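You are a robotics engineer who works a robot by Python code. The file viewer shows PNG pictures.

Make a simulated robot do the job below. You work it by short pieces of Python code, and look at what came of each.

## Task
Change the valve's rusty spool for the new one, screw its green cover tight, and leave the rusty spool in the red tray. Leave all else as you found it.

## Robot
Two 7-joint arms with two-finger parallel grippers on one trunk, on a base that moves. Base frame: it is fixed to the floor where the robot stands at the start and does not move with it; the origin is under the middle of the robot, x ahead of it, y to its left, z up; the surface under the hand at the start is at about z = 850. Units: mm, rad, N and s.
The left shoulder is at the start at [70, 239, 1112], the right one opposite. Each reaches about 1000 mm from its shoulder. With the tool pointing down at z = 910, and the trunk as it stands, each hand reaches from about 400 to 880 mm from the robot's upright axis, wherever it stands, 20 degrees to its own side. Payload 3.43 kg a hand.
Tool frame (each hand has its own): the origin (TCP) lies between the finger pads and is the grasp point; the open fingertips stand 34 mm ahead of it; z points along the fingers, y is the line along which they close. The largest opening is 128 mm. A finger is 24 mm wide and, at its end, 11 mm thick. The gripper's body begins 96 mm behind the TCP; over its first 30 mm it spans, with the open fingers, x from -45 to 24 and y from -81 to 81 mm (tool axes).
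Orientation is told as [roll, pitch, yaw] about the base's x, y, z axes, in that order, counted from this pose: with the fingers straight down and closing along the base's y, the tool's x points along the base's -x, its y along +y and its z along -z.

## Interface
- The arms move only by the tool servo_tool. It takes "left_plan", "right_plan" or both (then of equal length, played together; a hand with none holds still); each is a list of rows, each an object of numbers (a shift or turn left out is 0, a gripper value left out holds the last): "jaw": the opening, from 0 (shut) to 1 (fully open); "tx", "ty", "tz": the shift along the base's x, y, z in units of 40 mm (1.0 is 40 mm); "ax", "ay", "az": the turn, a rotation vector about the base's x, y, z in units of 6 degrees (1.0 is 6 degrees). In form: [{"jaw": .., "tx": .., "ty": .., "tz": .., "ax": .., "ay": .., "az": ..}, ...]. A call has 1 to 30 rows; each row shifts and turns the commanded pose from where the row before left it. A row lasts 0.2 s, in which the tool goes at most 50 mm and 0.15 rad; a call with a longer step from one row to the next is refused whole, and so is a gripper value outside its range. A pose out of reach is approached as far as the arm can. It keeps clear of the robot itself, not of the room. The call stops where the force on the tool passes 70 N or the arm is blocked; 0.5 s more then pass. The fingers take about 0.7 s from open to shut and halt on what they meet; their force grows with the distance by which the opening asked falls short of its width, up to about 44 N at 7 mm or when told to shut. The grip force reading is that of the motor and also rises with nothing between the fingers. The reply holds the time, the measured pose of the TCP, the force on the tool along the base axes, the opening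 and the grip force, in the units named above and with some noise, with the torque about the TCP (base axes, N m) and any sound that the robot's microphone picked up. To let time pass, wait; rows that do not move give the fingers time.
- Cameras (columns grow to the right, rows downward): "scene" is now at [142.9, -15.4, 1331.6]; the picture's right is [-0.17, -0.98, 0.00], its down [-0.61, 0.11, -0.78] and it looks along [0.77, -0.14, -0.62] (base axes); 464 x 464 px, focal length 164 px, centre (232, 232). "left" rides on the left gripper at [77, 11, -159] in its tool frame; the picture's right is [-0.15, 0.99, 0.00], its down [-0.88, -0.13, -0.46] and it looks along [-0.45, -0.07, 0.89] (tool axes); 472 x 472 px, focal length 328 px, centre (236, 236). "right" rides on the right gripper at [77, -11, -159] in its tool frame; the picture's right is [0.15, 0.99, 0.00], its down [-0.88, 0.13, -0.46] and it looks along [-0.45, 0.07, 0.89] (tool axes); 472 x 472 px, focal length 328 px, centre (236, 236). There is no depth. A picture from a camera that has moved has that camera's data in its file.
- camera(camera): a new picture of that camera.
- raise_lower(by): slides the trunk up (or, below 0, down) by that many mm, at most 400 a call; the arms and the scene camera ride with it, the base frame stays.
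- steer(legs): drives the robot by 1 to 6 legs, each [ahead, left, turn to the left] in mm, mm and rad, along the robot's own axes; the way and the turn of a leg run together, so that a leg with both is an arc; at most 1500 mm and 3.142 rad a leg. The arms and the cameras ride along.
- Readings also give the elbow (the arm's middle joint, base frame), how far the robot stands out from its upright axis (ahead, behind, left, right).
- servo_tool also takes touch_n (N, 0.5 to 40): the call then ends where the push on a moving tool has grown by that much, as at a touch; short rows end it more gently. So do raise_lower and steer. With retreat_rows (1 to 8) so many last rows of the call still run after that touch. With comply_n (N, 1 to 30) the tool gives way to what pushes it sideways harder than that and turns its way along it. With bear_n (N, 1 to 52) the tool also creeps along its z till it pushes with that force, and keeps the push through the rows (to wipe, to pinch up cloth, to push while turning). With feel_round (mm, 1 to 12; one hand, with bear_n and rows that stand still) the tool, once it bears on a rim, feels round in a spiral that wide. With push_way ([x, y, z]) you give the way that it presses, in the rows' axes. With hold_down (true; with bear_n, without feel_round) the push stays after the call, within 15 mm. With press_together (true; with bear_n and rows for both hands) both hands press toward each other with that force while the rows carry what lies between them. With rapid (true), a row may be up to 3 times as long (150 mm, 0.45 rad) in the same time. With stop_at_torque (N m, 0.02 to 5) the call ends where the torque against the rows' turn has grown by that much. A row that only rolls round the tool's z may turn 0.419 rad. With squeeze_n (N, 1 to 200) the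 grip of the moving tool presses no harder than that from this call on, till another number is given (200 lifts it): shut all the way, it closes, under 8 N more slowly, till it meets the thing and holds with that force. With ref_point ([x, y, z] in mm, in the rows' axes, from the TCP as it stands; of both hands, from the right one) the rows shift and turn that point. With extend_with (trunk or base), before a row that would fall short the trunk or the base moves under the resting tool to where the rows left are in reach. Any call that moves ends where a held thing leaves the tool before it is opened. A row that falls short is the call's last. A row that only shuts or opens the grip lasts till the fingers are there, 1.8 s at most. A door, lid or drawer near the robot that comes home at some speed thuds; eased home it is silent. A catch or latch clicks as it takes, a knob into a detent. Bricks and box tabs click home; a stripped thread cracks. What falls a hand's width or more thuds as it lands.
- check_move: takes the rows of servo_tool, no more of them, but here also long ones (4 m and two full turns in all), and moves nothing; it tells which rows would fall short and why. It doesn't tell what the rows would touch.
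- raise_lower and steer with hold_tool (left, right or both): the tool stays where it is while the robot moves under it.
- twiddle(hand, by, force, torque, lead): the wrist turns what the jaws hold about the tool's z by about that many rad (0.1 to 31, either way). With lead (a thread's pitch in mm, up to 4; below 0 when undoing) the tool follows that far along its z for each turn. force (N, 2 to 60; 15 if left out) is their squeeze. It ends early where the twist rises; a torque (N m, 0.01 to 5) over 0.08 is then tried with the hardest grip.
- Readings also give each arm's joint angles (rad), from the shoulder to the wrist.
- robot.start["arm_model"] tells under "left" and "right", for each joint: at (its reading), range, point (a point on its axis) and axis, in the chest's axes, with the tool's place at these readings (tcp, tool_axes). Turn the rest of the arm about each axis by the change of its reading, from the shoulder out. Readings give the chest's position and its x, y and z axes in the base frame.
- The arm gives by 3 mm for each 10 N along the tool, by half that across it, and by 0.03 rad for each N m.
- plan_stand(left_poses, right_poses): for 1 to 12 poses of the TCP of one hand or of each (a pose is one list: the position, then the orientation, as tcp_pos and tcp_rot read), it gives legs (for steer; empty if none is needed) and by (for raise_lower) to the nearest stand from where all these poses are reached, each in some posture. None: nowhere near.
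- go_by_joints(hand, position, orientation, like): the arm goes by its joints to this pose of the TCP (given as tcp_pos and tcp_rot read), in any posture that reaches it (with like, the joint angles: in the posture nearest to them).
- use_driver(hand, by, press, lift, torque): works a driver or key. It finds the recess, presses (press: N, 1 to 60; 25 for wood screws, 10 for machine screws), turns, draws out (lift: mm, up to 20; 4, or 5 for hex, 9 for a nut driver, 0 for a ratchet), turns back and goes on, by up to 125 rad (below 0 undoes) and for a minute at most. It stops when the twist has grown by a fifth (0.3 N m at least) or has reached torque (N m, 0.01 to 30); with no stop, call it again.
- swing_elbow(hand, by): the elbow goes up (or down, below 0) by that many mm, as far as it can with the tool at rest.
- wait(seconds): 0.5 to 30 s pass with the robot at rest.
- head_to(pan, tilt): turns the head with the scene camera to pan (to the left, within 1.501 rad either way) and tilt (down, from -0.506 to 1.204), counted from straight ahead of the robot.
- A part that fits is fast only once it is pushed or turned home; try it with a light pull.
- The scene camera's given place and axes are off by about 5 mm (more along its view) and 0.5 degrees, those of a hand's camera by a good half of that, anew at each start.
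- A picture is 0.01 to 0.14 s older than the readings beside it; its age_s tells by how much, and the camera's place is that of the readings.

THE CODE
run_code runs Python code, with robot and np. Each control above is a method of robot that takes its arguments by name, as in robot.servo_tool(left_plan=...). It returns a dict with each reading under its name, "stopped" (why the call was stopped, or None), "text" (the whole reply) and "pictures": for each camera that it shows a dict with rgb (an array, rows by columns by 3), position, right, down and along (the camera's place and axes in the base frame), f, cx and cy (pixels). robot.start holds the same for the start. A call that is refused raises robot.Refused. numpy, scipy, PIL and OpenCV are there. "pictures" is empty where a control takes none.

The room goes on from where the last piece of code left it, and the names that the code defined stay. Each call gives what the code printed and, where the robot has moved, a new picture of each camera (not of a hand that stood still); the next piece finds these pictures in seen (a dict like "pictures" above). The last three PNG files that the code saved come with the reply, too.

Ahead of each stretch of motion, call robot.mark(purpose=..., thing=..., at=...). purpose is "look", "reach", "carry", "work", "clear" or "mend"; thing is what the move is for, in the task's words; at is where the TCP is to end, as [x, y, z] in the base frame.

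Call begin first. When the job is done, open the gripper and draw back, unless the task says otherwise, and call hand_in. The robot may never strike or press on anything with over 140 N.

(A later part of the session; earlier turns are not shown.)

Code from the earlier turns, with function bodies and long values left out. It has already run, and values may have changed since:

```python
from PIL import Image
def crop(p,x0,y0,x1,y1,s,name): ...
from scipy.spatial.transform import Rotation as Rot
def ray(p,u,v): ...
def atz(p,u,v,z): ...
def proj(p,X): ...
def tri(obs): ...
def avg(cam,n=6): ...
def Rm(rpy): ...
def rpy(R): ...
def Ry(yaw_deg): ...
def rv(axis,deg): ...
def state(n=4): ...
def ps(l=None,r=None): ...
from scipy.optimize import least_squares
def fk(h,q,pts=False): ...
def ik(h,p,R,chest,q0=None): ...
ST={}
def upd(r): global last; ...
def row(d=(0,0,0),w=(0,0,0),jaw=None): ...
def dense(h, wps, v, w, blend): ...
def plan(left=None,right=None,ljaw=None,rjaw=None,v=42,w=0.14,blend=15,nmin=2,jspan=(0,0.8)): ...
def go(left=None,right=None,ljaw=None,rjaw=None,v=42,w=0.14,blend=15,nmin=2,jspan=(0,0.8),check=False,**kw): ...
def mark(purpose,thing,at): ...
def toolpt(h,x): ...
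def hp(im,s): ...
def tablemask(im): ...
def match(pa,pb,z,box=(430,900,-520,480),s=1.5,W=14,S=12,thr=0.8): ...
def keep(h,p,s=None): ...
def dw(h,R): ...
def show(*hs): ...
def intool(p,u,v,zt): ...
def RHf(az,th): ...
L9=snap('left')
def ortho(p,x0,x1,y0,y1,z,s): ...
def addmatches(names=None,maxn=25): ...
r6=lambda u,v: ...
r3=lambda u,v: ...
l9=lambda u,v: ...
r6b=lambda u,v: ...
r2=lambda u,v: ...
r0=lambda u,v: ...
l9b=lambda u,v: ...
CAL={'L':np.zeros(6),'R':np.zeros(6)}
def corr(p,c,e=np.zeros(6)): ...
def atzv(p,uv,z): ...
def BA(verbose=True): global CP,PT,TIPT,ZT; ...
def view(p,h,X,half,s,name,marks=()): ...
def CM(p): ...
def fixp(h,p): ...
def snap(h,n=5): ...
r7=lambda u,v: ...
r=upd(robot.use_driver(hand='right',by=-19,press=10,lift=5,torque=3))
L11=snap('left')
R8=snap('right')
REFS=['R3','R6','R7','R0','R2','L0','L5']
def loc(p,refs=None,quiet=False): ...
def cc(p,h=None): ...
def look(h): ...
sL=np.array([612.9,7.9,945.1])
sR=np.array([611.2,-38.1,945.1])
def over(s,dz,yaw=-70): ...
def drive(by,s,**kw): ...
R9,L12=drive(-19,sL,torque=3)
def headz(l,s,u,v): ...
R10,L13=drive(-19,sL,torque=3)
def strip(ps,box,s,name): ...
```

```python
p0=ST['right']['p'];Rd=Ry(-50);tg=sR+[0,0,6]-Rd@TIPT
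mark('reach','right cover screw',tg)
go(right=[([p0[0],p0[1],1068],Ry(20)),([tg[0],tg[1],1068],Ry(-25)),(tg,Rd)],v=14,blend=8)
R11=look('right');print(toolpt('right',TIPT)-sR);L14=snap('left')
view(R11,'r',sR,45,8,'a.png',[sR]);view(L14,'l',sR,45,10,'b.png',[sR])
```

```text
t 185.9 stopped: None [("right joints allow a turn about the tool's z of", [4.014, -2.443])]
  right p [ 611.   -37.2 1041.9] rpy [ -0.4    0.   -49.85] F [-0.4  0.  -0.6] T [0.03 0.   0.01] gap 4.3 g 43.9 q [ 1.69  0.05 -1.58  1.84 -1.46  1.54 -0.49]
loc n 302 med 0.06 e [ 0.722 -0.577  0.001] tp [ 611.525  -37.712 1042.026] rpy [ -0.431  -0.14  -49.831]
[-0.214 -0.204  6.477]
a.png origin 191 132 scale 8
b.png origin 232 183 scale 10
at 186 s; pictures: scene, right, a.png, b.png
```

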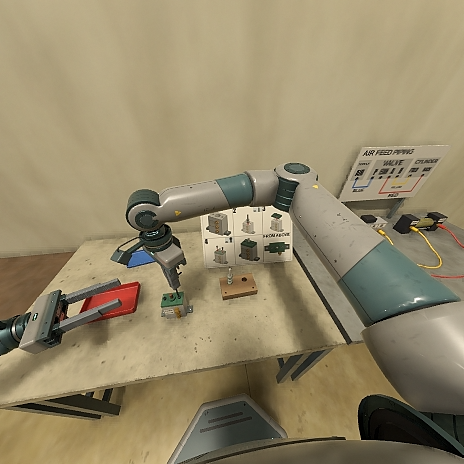

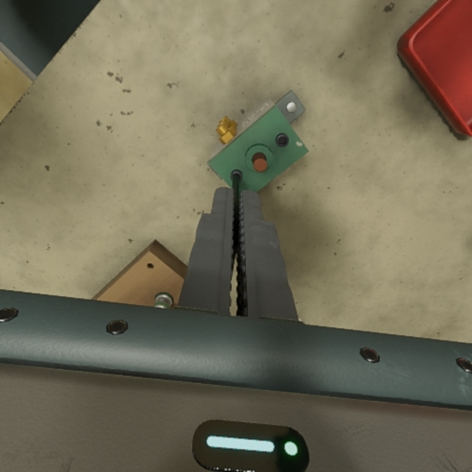

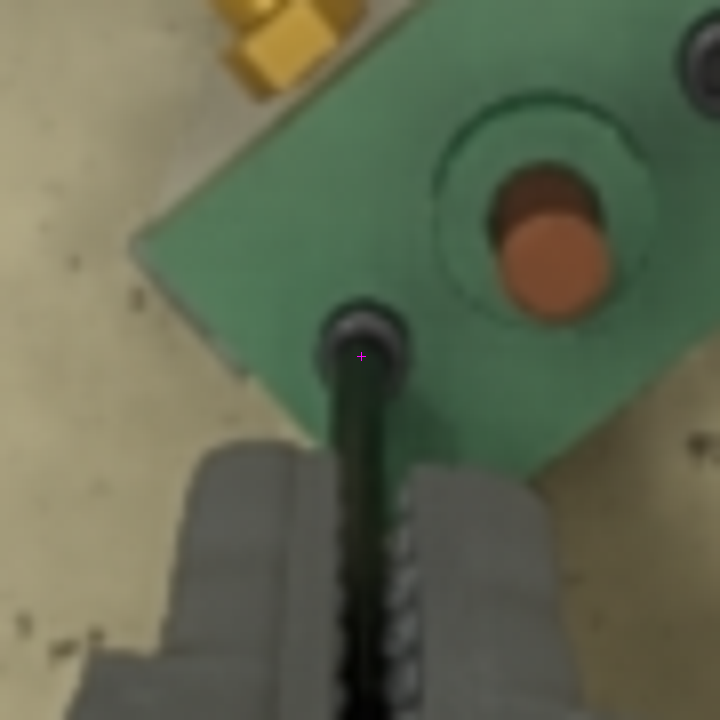

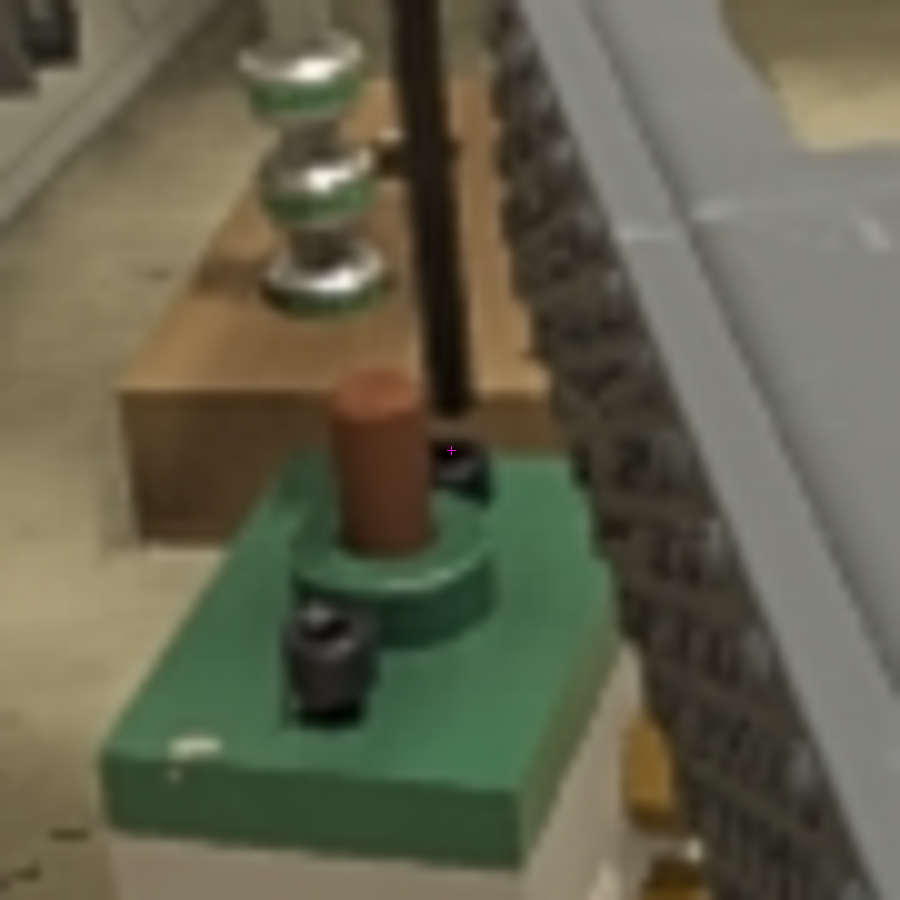

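```python
mark('work','right cover screw',ST['right']['p'])
R12,L15=drive(-27,sR,torque=3)
strip([L9,L14,L15],(267,212,287,242),15,'c.png')
print([(z,((proj(CP['L9'],[*sR[:2],z])-[267,212])*15).round()) for z in (939,945,947,949,951,953)])
```

```text
t 243.9 stopped: None [('turned', -10.332)]
  right p [ 611.5  -35.8 1044.5] rpy [-0.06 -0.11 51.11] F [-0.5 -0.8 -0.6] T [0.   0.   0.03] gap 4.3 g 44.3 q [ 1.63  0.05 -1.52  1.84 -1.5   1.61 -2.24]
['turned: -10.332']
loc n 402 med 0.06 e [-0.822 -1.169 -0.6  ] tp [ 610.936  -36.669 1043.936] rpy [-0.096 -0.164 51.085]
tip [611.231 -36.726 953.484]
a.png origin 190 129 scale 8
b.png origin 232 183 scale 10
[(939, array([162., 322.])), (945, array([155., 252.])), (947, array([153., 228.])), (949, array([151., 204.])), (951, array([149., 181.])), (953, array([146., 157.]))]
at 244 s; pictures: scene, right, a.png, b.png, c.png
```

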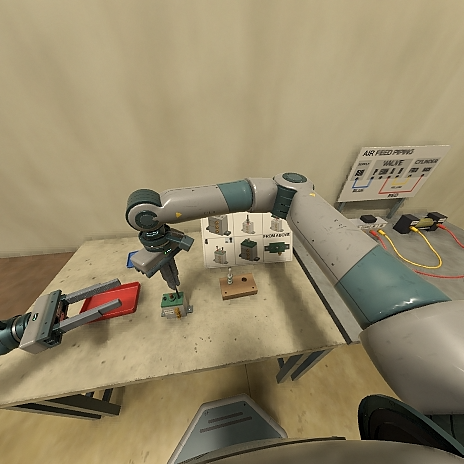

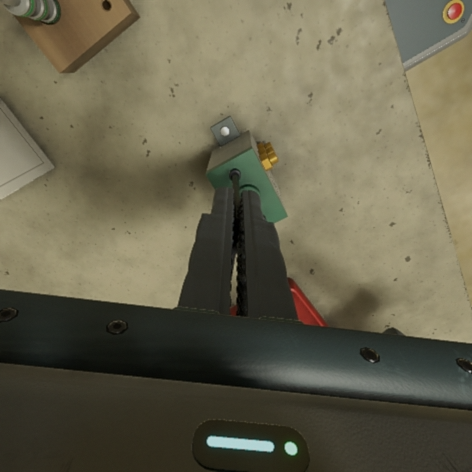

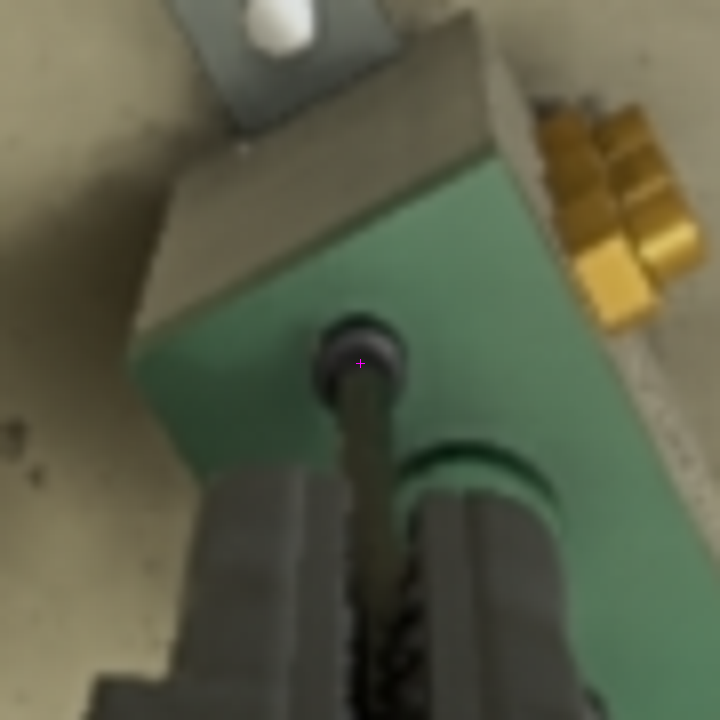

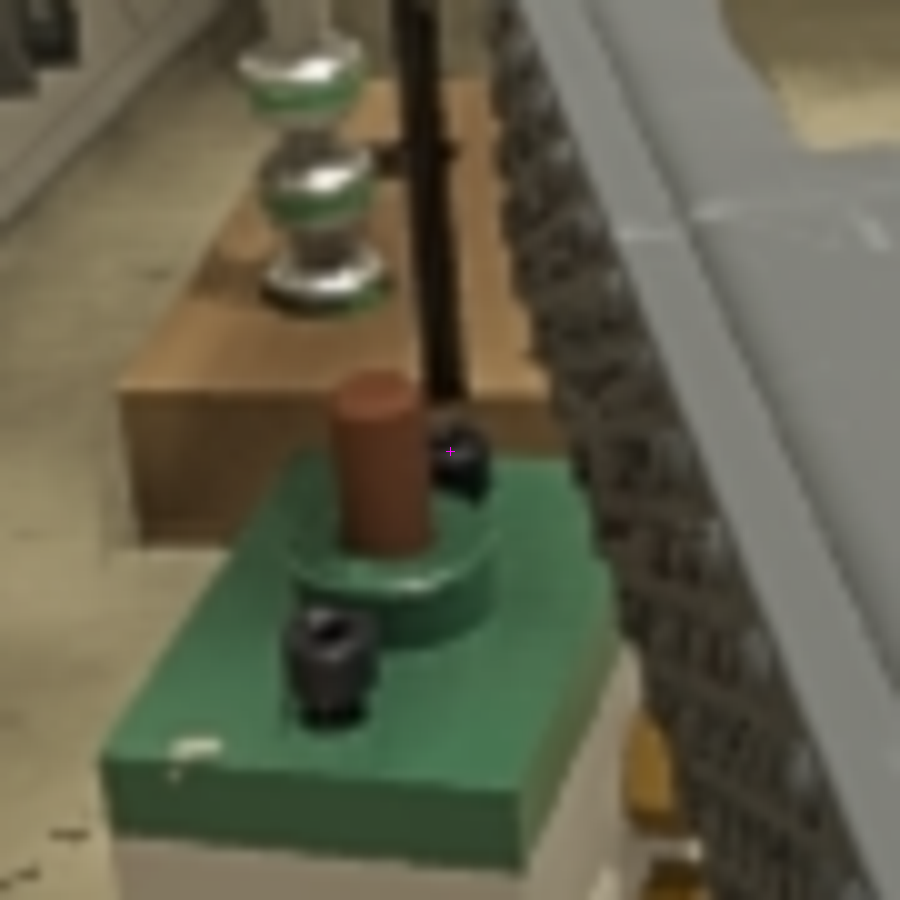

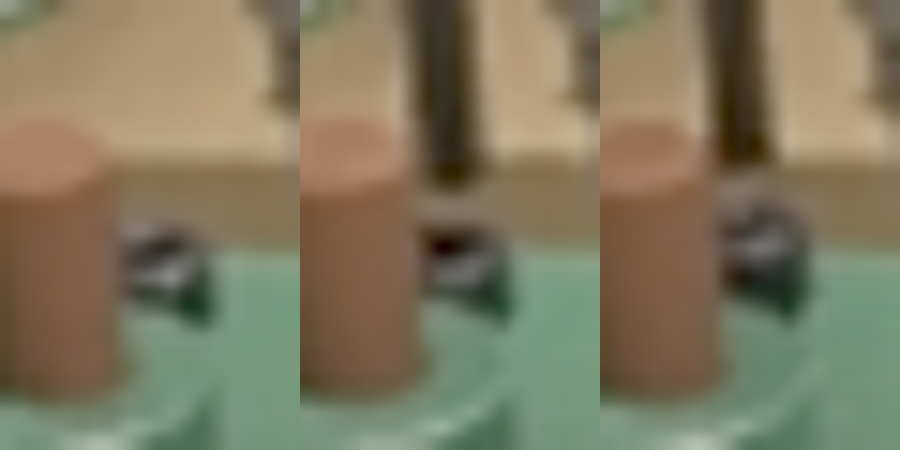

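```python
R13,L16=drive(-17,sR,torque=3)
strip([L14,L15,L16],(267,212,287,242),15,'c.png')
```

```text
t 290.2 stopped: None [('turned', -16.877)]
  right p [ 612.5  -39.  1047.1] rpy [ 0.4  -0.46 35.64] F [-0.8 -0.2  0.2] T [-0.01  0.03  0.02] gap 4.3 g 44.3 q [ 1.62  0.06 -1.51  1.85 -1.51  1.61 -1.97]
['turned: -16.877']
loc n 474 med 0.07 e [-0.654 -0.517 -1.568] tp [ 612.064  -39.082 1045.333] rpy [ 0.273 -0.455 35.657]
tip [612.366 -38.474 954.882]
a.png origin 192 130 scale 8
b.png origin 232 183 scale 10
at 290 s; pictures: scene, right, a.png, b.png, c.png
```

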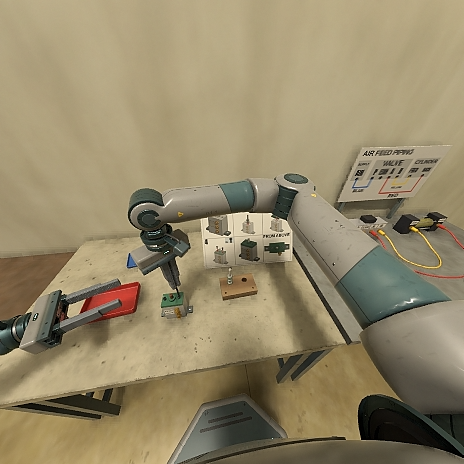

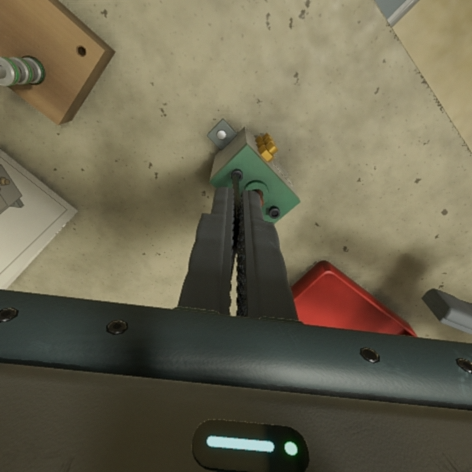

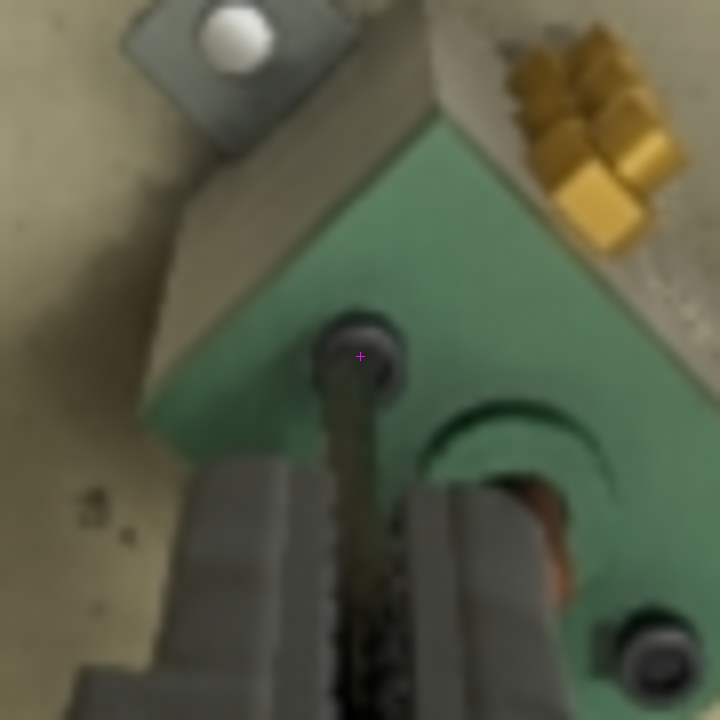

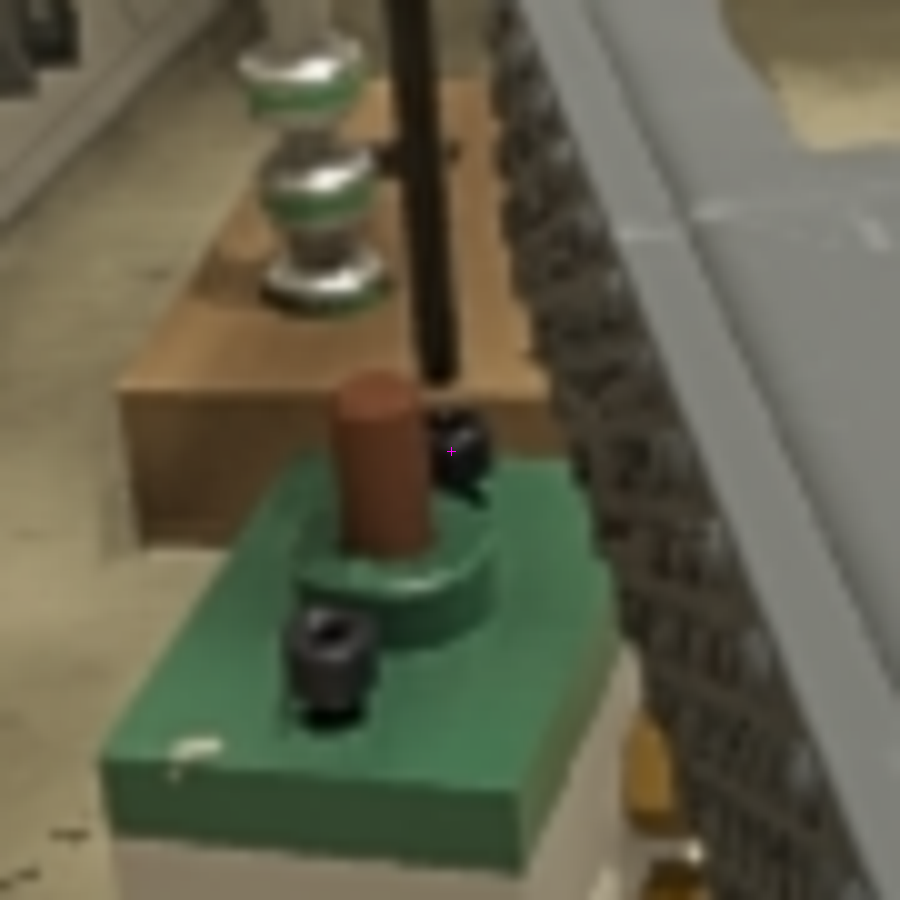

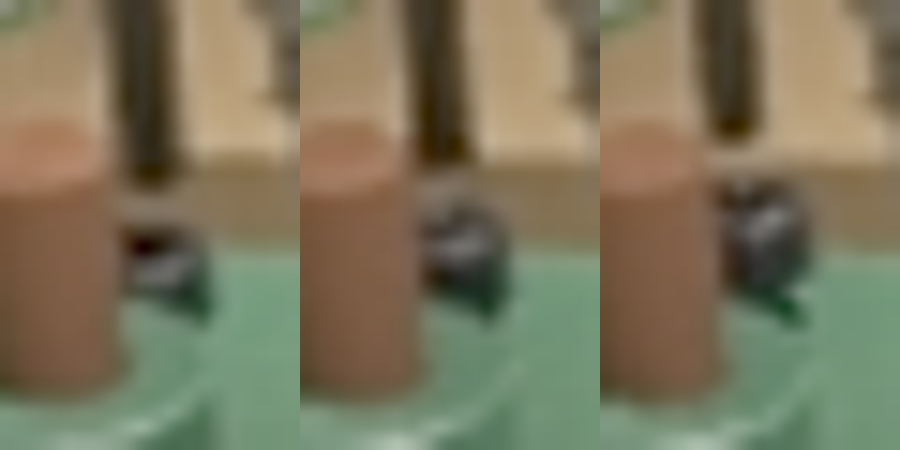

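```python
VC=np.array([612.1,-15.1,0]);VY=-2.0
RP=rv([0,0,1],95)@rv([0,1,0],-50)@Ry(0);print(RP[:,2])
RC=Ry(90+VY);p0=ST['right']['p'];l0=ST['left']['p']
a=dict(right=[(p0+[0,-6,22],None),([525,-300,962],RP)],left=[(l0+[3,-15,15],Rot.from_rotvec(0.35*dw('left',RC)).as_matrix()@ST['left']['R']),(VC+[0,5,1035],RC),(VC+[0,0,1005],RC)],ljaw=62)
pl=plan(**a);t=robot.check_move(**pl)['text'];print(len(pl['left_plan']),t)
if 'every row' in t:
    mark('reach','green cover',VC+[0,0,966]);go(**a)
    L17=look('left');R14=look('right')
    view(L17,'l',VC+[0,0,939],65,7,'a.png',[PT['cA'],PT['cB'],PT['cC'],sL+[0,0,4],sR+[0,0,4],PT['stem']]);view(R14,'r',VC+[0,0,939],45,10,'b.png',[sL+[0,0,4],sR+[0,0,4]])
```

```text
[-0.067  0.763 -0.643]
14 right hand would fall short: row 12, 13, 14 (row 12: joint 3, 7 at its end (1 is at the shoulder); short by 20.0 mm and 0.087 rad; another posture of the arm reaches the last pose; with extend_with the robot looks for a place from which the rows are in reach)
at 290 s; pictures: scene
```

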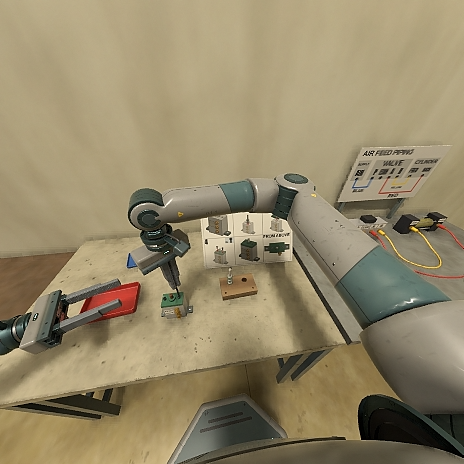

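```python
RP=rv([1,0,0],55)@Ry(0);print(RP[:,2])
a['right']=[(p0+[0,-6,22],None),([545,-305,972],RP)]
pl=plan(**a);t=robot.check_move(**pl)['text'];print(len(pl['left_plan']),t)
if 'every row' in t:
    mark('reach','green cover',VC+[0,0,966]);go(**a)
    L17=look('left');R14=look('right')
    view(L17,'l',VC+[0,0,939],65,7,'a.png',[PT['cA'],PT['cB'],PT['cC'],sL+[0,0,4],sR+[0,0,4],PT['stem']]);view(R14,'r',VC+[0,0,939],45,10,'b.png',[sL+[0,0,4],sR+[0,0,4]])
```

```text
[ 0.     0.819 -0.574]
14 every row is in reach
t 294.4 stopped: None [("left joints allow a turn about the tool's z of", [2.967, -2.967]), ("right joints allow a turn about the tool's z of", [5.411, -0.698])]
  left p [ 611.7  -14.2 1005. ] rpy [-0.06  0.29 87.83] F [ 0.6 -0.1  0.3] T [-0.01 -0.01  0.01] gap 60.3 g 0.0 q [ 1.45  0.64 -1.42  2.24 -1.6   1.69 -0.01]
  right p [ 543.6 -303.   972.1] rpy [54.89  0.23 -0.06] F [-0.2  0.   0.3] T [-0.01  0.01  0.03] gap 4.3 g 44.3 q [ 0.85  1.23 -1.16  2.36 -1.32  0.73 -2.34]
loc n 184 med 0.07 e [ 0.067 -0.801  0.133] tp [ 611.867  -15.44  1004.759] rpy [-0.019  0.237 87.881]
loc n 192 med 0.07 e [0.301 0.103 0.682] tp [ 543.956 -302.685  973.268] rpy [54.92   0.189 -0.033]
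a.png origin 167 118 scale 7
b.png origin 284 160 scale 10
at 294 s; pictures: scene, right, left, a.png, b.png
```

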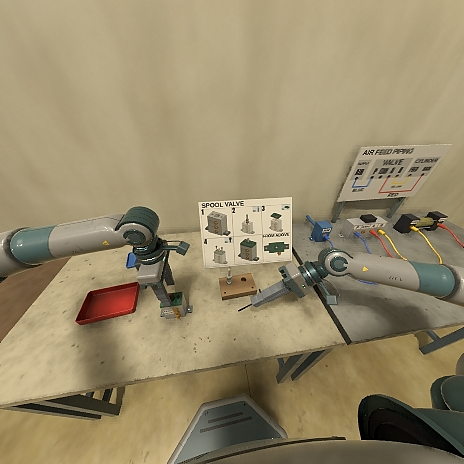

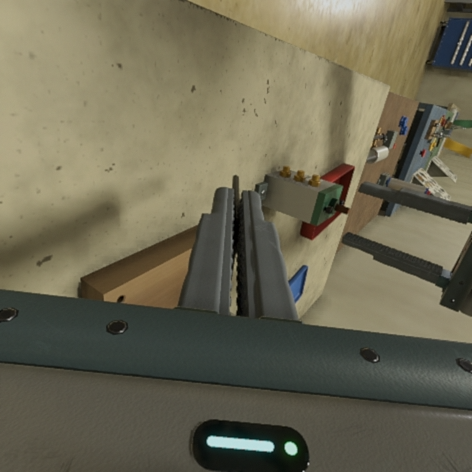

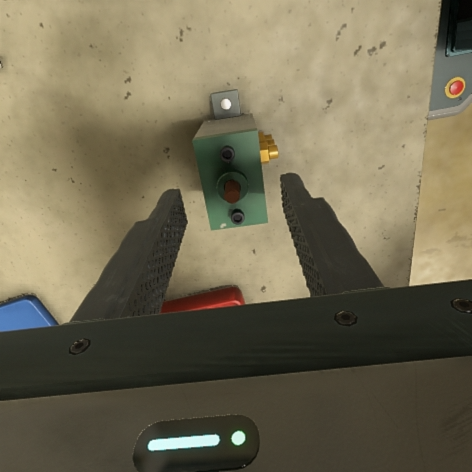

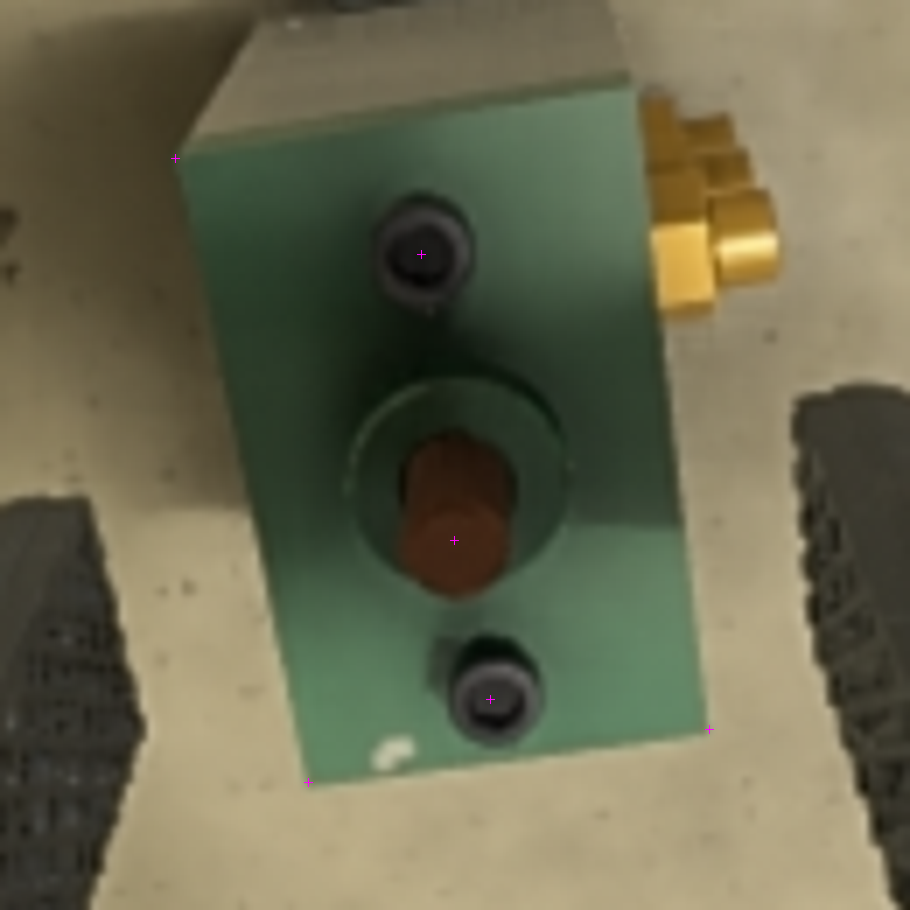

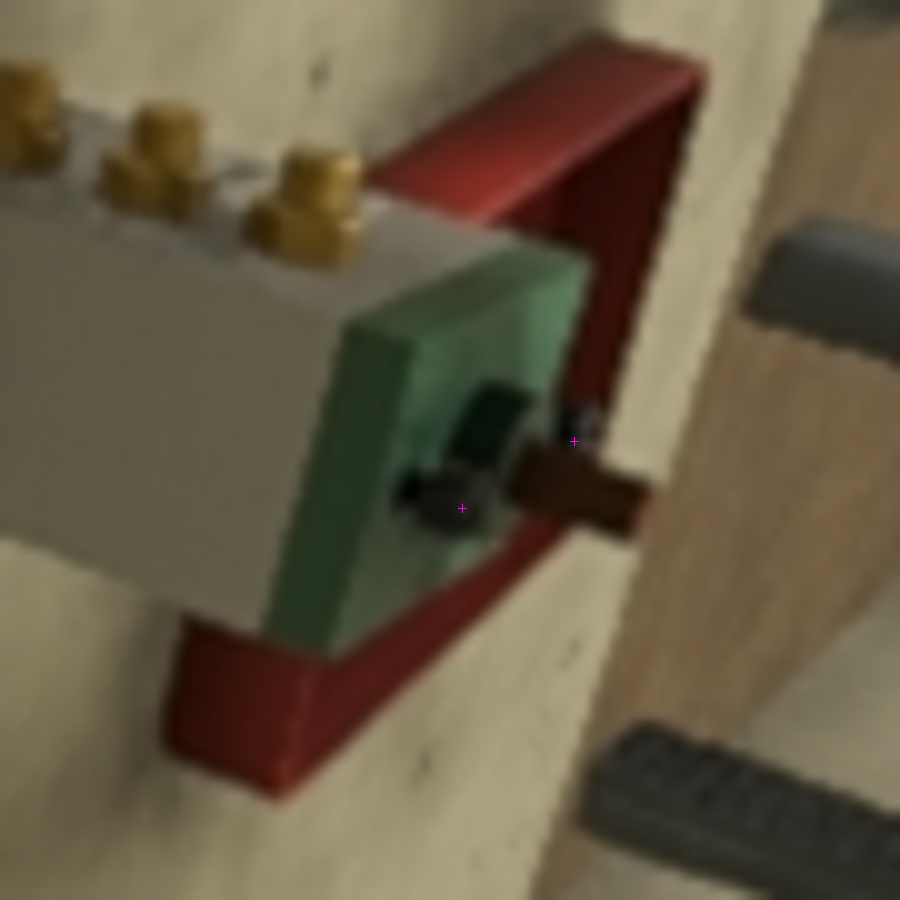

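```python
print('cover bottom',headz(CP['L9'],PT['cB'],0,210+848/14))
go(left=[(VC+[0,0,966.3],RC)],v=14)
L18=look('left');R15=snap('right')
def side(p,X,half,s,name,marks=()):
    q=dict(R14);q['rgb']=(255*(p['rgb']/255.)**0.7).astype(np.uint8);view(q,'r',X,half,s,name,marks)
side(R15,VC+[0,0,939],45,10,'b.png',[toolpt('left',[12,30,34]),toolpt('left',[12,-30,34])])
```

```text
cover bottom 935.0
t 296.1 stopped: None [("left joints allow a turn about the tool's z of", [2.967, -2.967])]
  left p [611.8 -13.7 965.9] rpy [ 0.   -0.17 88.24] F [-1.2  0.3  1.1] T [ 0.   -0.02  0.02] gap 60.3 g 0.0 q [ 1.39  0.64 -1.46  2.23 -1.68  1.67 -0.02]
loc n 197 med 0.08 e [-0.387 -0.786  0.291] tp [611.378 -14.931 966.842] rpy [ 0.11  -0.235 88.268]
b.png origin 284 160 scale 10
at 296 s; pictures: scene, left, b.png
```

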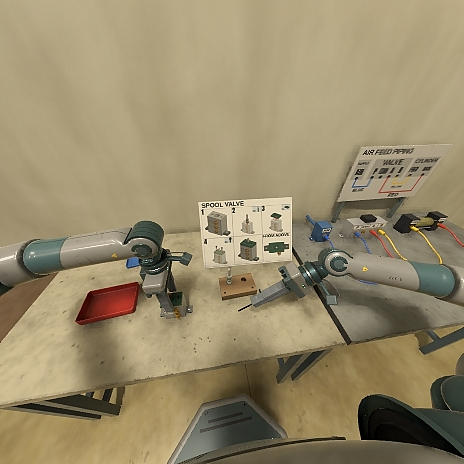

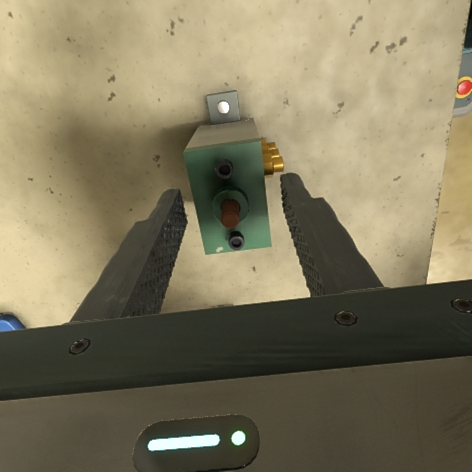

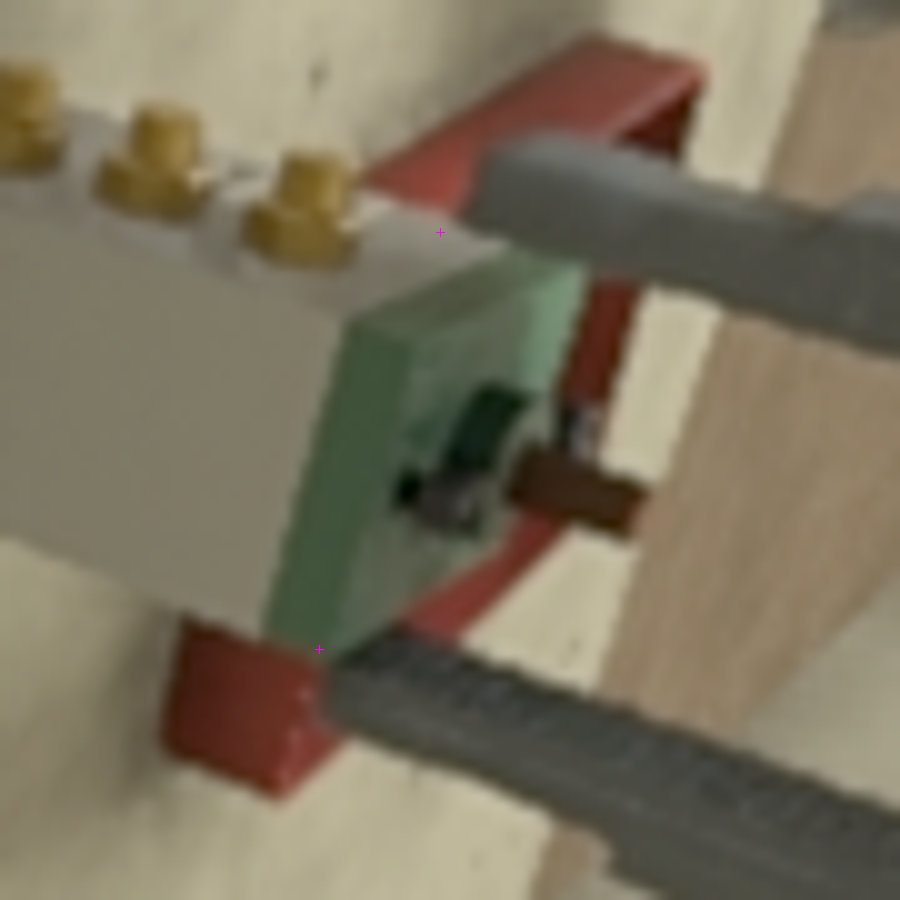

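```python
upd(robot.servo_tool(left_plan=[{'jaw':0}]));show('left')
L19=look('left');COV0=dict(ST['left'])
mark('carry','green cover',ST['left']['p']+[0,0,46])
upd(robot.servo_tool(left_plan=[row((0,0,2))]*4+[row((0,0,4.75))]*8,touch_n=8));show('left')
L20=look('left');R16=snap('right');side(R16,VC+[0,0,960],50,9,'b.png');crop(L20,160,120,300,280,6,'a.png')
```

```text
t 297.0 stopped: None [('left_mean force', [0.23, 0.23, 1.61]), ('right_mean force', [0.28, -0.06, -0.5]), ("left joints allow a turn about the tool's z of", [2.967, -2.967])]
  left p [612.2 -13.7 966.2] rpy [ 0.29 -0.17 88.24] F [0.2 1.  1.6] T [-0.06  0.04  0.  ] gap 43.5 g 44.3 q [ 1.39  0.63 -1.46  2.23 -1.68  1.67 -0.02]
loc n 206 med 0.08 e [-0.396 -0.841  0.364] tp [611.518 -15.052 967.217] rpy [ 0.317 -0.264 88.229]
t 299.9 stopped: None [("left joints allow a turn about the tool's z of", [2.967, -2.967])]
  left p [ 610.7  -14.7 1011.8] rpy [ 0.17 -0.29 88.24] F [-0.2 -1.  -0.9] T [ 0.   -0.02  0.01] gap 43.5 g 44.3 q [ 1.46  0.63 -1.4   2.23 -1.58  1.71 -0.  ]
loc n 237 med 0.08 e [ 0.278 -0.923  0.447] tp [ 611.872  -15.197 1012.142] rpy [ 0.243 -0.302 88.241]
b.png origin 294 160 scale 9
at 300 s; pictures: scene, left, b.png, a.png
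```

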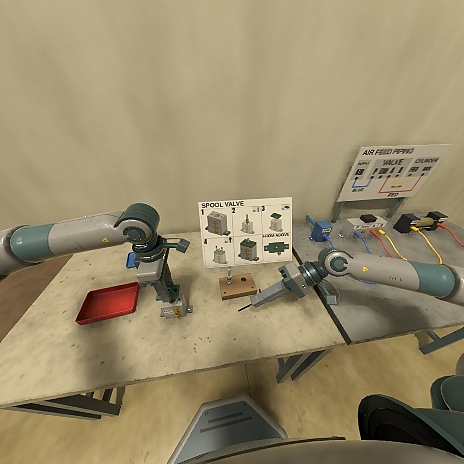

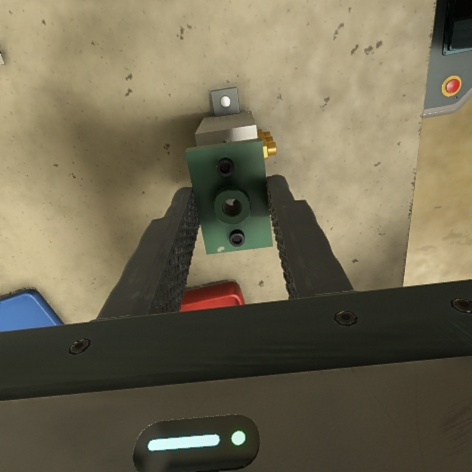

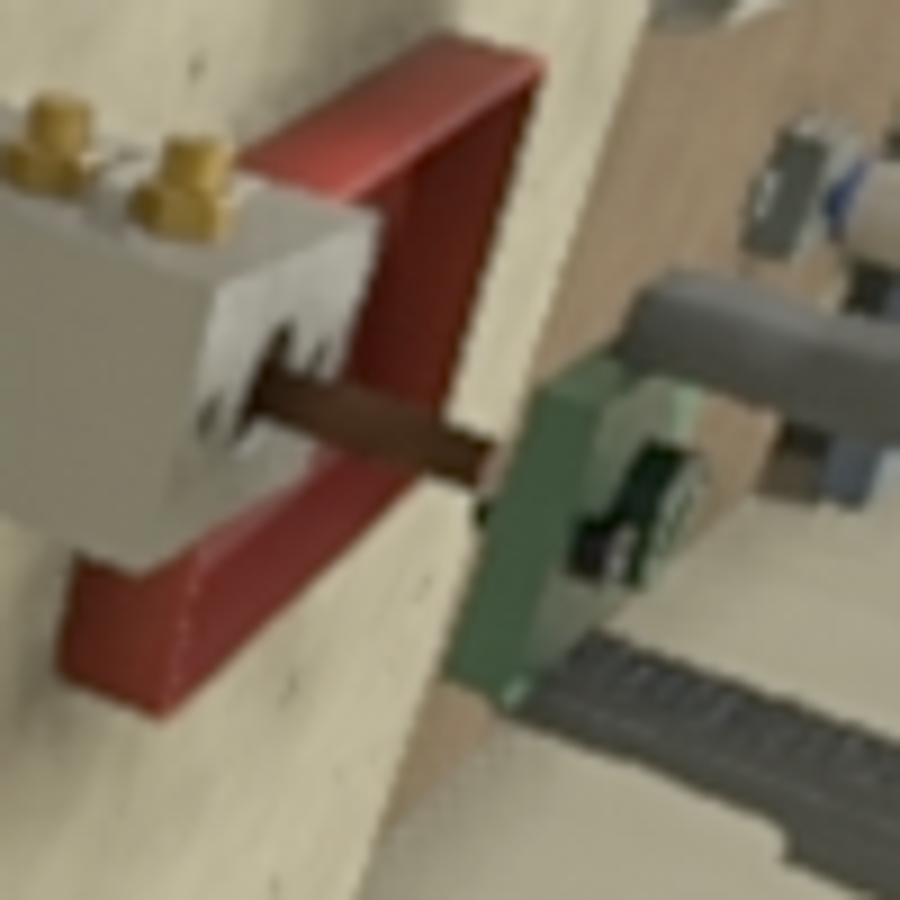

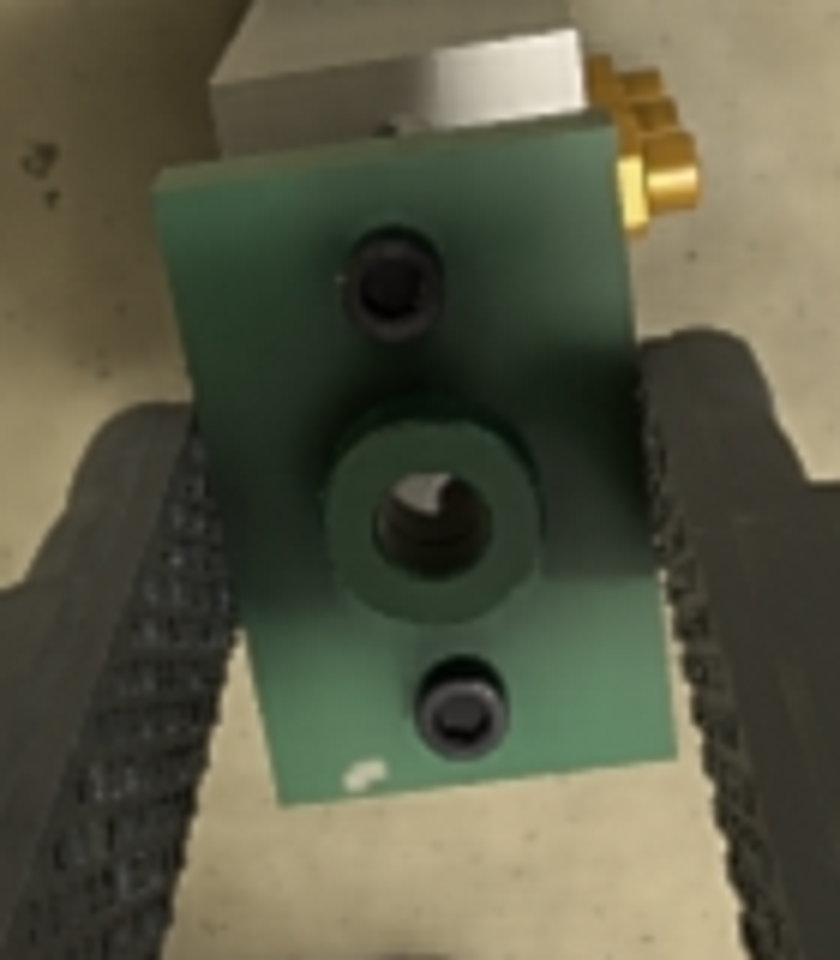

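```python
CS=np.array([555,70,0.])
a=dict(left=[([560,62,1012],RC),(CS+[0,0,898],RC)],v=32,blend=25)
t=robot.check_move(**plan(**a))['text'];print(t)
if 'every row' in t:
    mark('carry','green cover',CS+[0,0,888.5]);go(**a)
    upd(robot.servo_tool(left_plan=[row((0,0,-1.5))]*9,touch_n=3));show('left')
    L21=look('left');crop(L21,160,120,300,280,6,'a.png')
```

```text
every row is in reach
t 302.2 stopped: None [("left joints allow a turn about the tool's z of", [2.967, -3.142])]
  left p [554.4  72.1 899.8] rpy [-0.23  0.23 87.66] F [ 0.3  0.9 -0.6] T [-0.01  0.02 -0.01] gap 43.5 g 43.7 q [ 1.23  0.89 -1.52  2.41 -1.88  1.58 -0.1 ]
t 304.8 stopped: stopped in row 9 (left hand): the force on the tool changed by as much as was asked; the commanded pose now lies on the row's line, as far along as the tool got [("left joints allow a turn about the tool's z of", [2.967, -3.316])]
  left p [554.8  70.5 888.5] rpy [-0.11  0.23 87.72] F [-0.3  0.4 -0.2] T [0.02 0.   0.01] gap 43.5 g 43.8 q [ 1.2   0.89 -1.53  2.39 -1.91  1.57 -0.11]
loc n 76 med 0.14 e [ 0.171  0.422 -0.03 ] tp [555.358  70.534 887.557] rpy [-0.001  0.232 87.709]
at 305 s; pictures: scene, left, a.png
```

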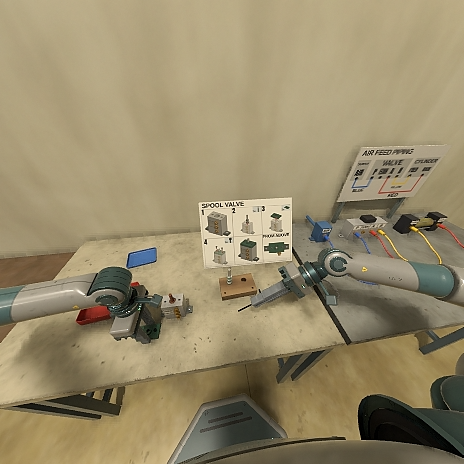

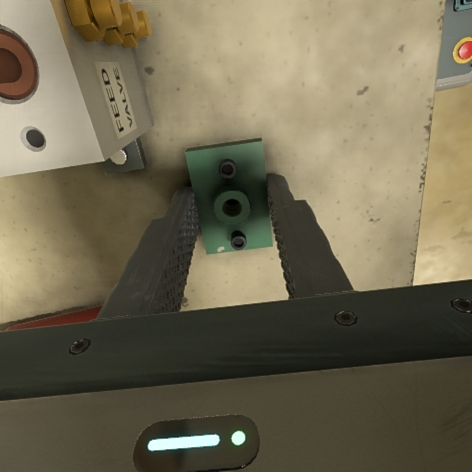

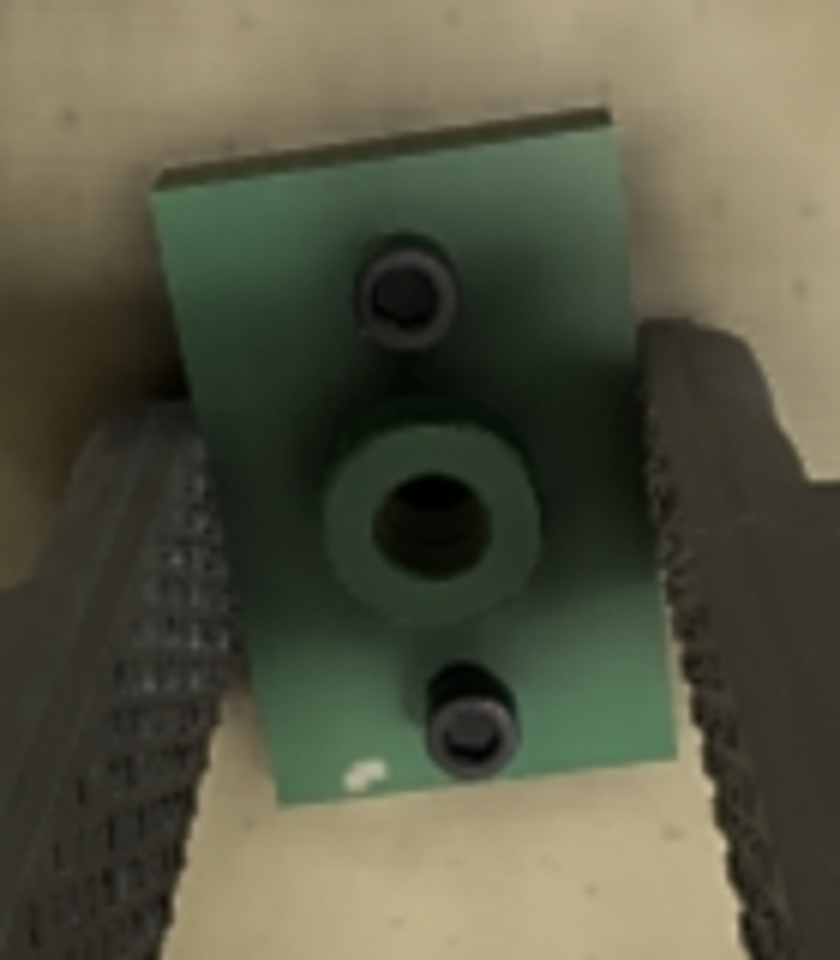

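```python
COV1=dict(ST['left'])
def chain(h,wps):
    p,R=ST[h]['p'],ST[h]['R'];rows=[]
    for q,S in wps:
        rows.append(row(np.array(q)-p,Rot.from_matrix(S@R.T).as_rotvec()));p,R=np.array(q),S
    return robot.check_move(**{h+'_plan':rows})['text']
tc=[atz(CP['L0'],*uv,880) for uv in [(105,153),(244,121),(262,211),(138,238)]];print(np.array(tc),np.mean(tc,0))
TC=np.mean(tc,0)*[1,1,0]
al=42
for az in (0,25):
  RG=rv([0,0,1],az)@rv([1,0,0],-al)@Ry(90)
  g=VC+[0,0,945]-RG[:,2]*34
  for be in (0,-20,-35):
    RT=rv([0,0,1],be)@rv([1,0,0],90-al)@Ry(90);h=rv([0,0,1],be)@[0,1,0]
    t=TC-32*h+[0,0,866]-RT[:,2]*34
    print(az,be,chain('left',[(CS+[0,0,1000],RC),(g+[0,0,30],RG),(g,RG),(g+[0,0,85],RG),(t+[0,0,90],RT),(t,RT)]),ik('left',t,RT,np.array([154,-144,1241]),ST['left']['q'])[0])
```

```text
[[629.397 137.015 880.   ]
 [616.053 312.402 880.   ]
 [734.039 321.472 880.   ]
 [750.645 144.591 880.   ]] [682.533 228.87  880.   ]
0 0 every row is in reach [ 1.655  0.437 -2.272  1.87  -1.796  1.747 -0.098]
0 -20 every row is in reach [ 1.649  0.499 -2.306  2.119 -2.075  1.771 -0.179]
0 -35 every row is in reach [ 1.616  0.591 -2.323  2.282 -2.339  1.809 -0.316]
25 0 every row is in reach [ 1.655  0.437 -2.272  1.87  -1.796  1.747 -0.098]
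25 -20 every row is in reach [ 1.649  0.499 -2.306  2.119 -2.075  1.771 -0.179]
25 -35 every row is in reach [ 1.616  0.591 -2.323  2.282 -2.339  1.809 -0.316]
at 305 s; pictures: scene
```

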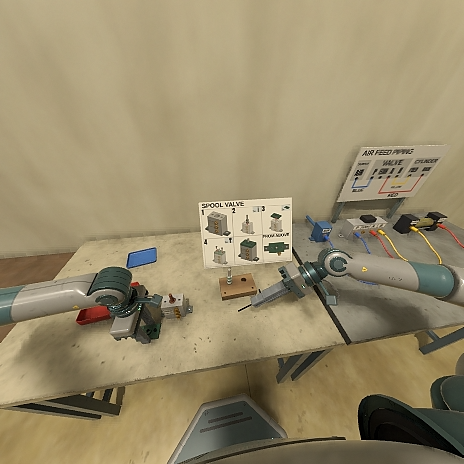

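```python
al=55;RG=rv([1,0,0],-al)@Ry(90);g=VC+[0,0,946]-RG[:,2]*32
RT=rv([0,0,1],4)@rv([1,0,0],90-al)@Ry(90);hh=rv([0,0,1],4)@[0,1,0];tt=TC-35*hh+[0,0,866]-RT[:,2]*32
print(chain('left',[(CS+[0,0,930],RC),(g-RG[:,2]*35,RG),(g,RG),(g+[0,0,85],RG),(tt+[0,0,70],RT),(tt,RT)]))
mark('clear','green cover',CS+[0,0,925])
upd(robot.servo_tool(left_plan=[row(jaw=58)]))
mark('reach','rusty spool',g)
go(left=[(CS+[0,0,930],RC),(g-RG[:,2]*40,RG),(g,RG)],ljaw=28,jspan=(0.35,0.7),v=30)
L22=look('left');R17=snap('right');side(R17,VC+[0,0,945],50,9,'b.png');view(L22,'l',VC+[0,0,946],70,6,'a.png',[VC+[0,0,964.3],toolpt('left',[0,0,32])]);print(toolpt('left',[0,0,32]))
```

```text
every row is in reach
t 308.9 stopped: None [("left joints allow a turn about the tool's z of", [2.094, -4.887])]
  left p [611.9   9.9 962.7] rpy [ 0.29 54.83 90.24] F [-0.7 -0.2 -0.9] T [ 0.01 -0.01  0.  ] gap 28.7 g 0.1 q [ 0.97  1.13 -1.25  2.16 -1.22  0.77 -0.89]
loc n 300 med 0.07 e [ 0.409 -0.081  0.777] tp [612.369   9.997 963.148] rpy [ 0.312 54.723 90.42 ]
b.png origin 283 156 scale 9
a.png origin 162 129 scale 6
[612.386 -16.127 944.668]
at 309 s; pictures: scene, left, b.png, a.png
```

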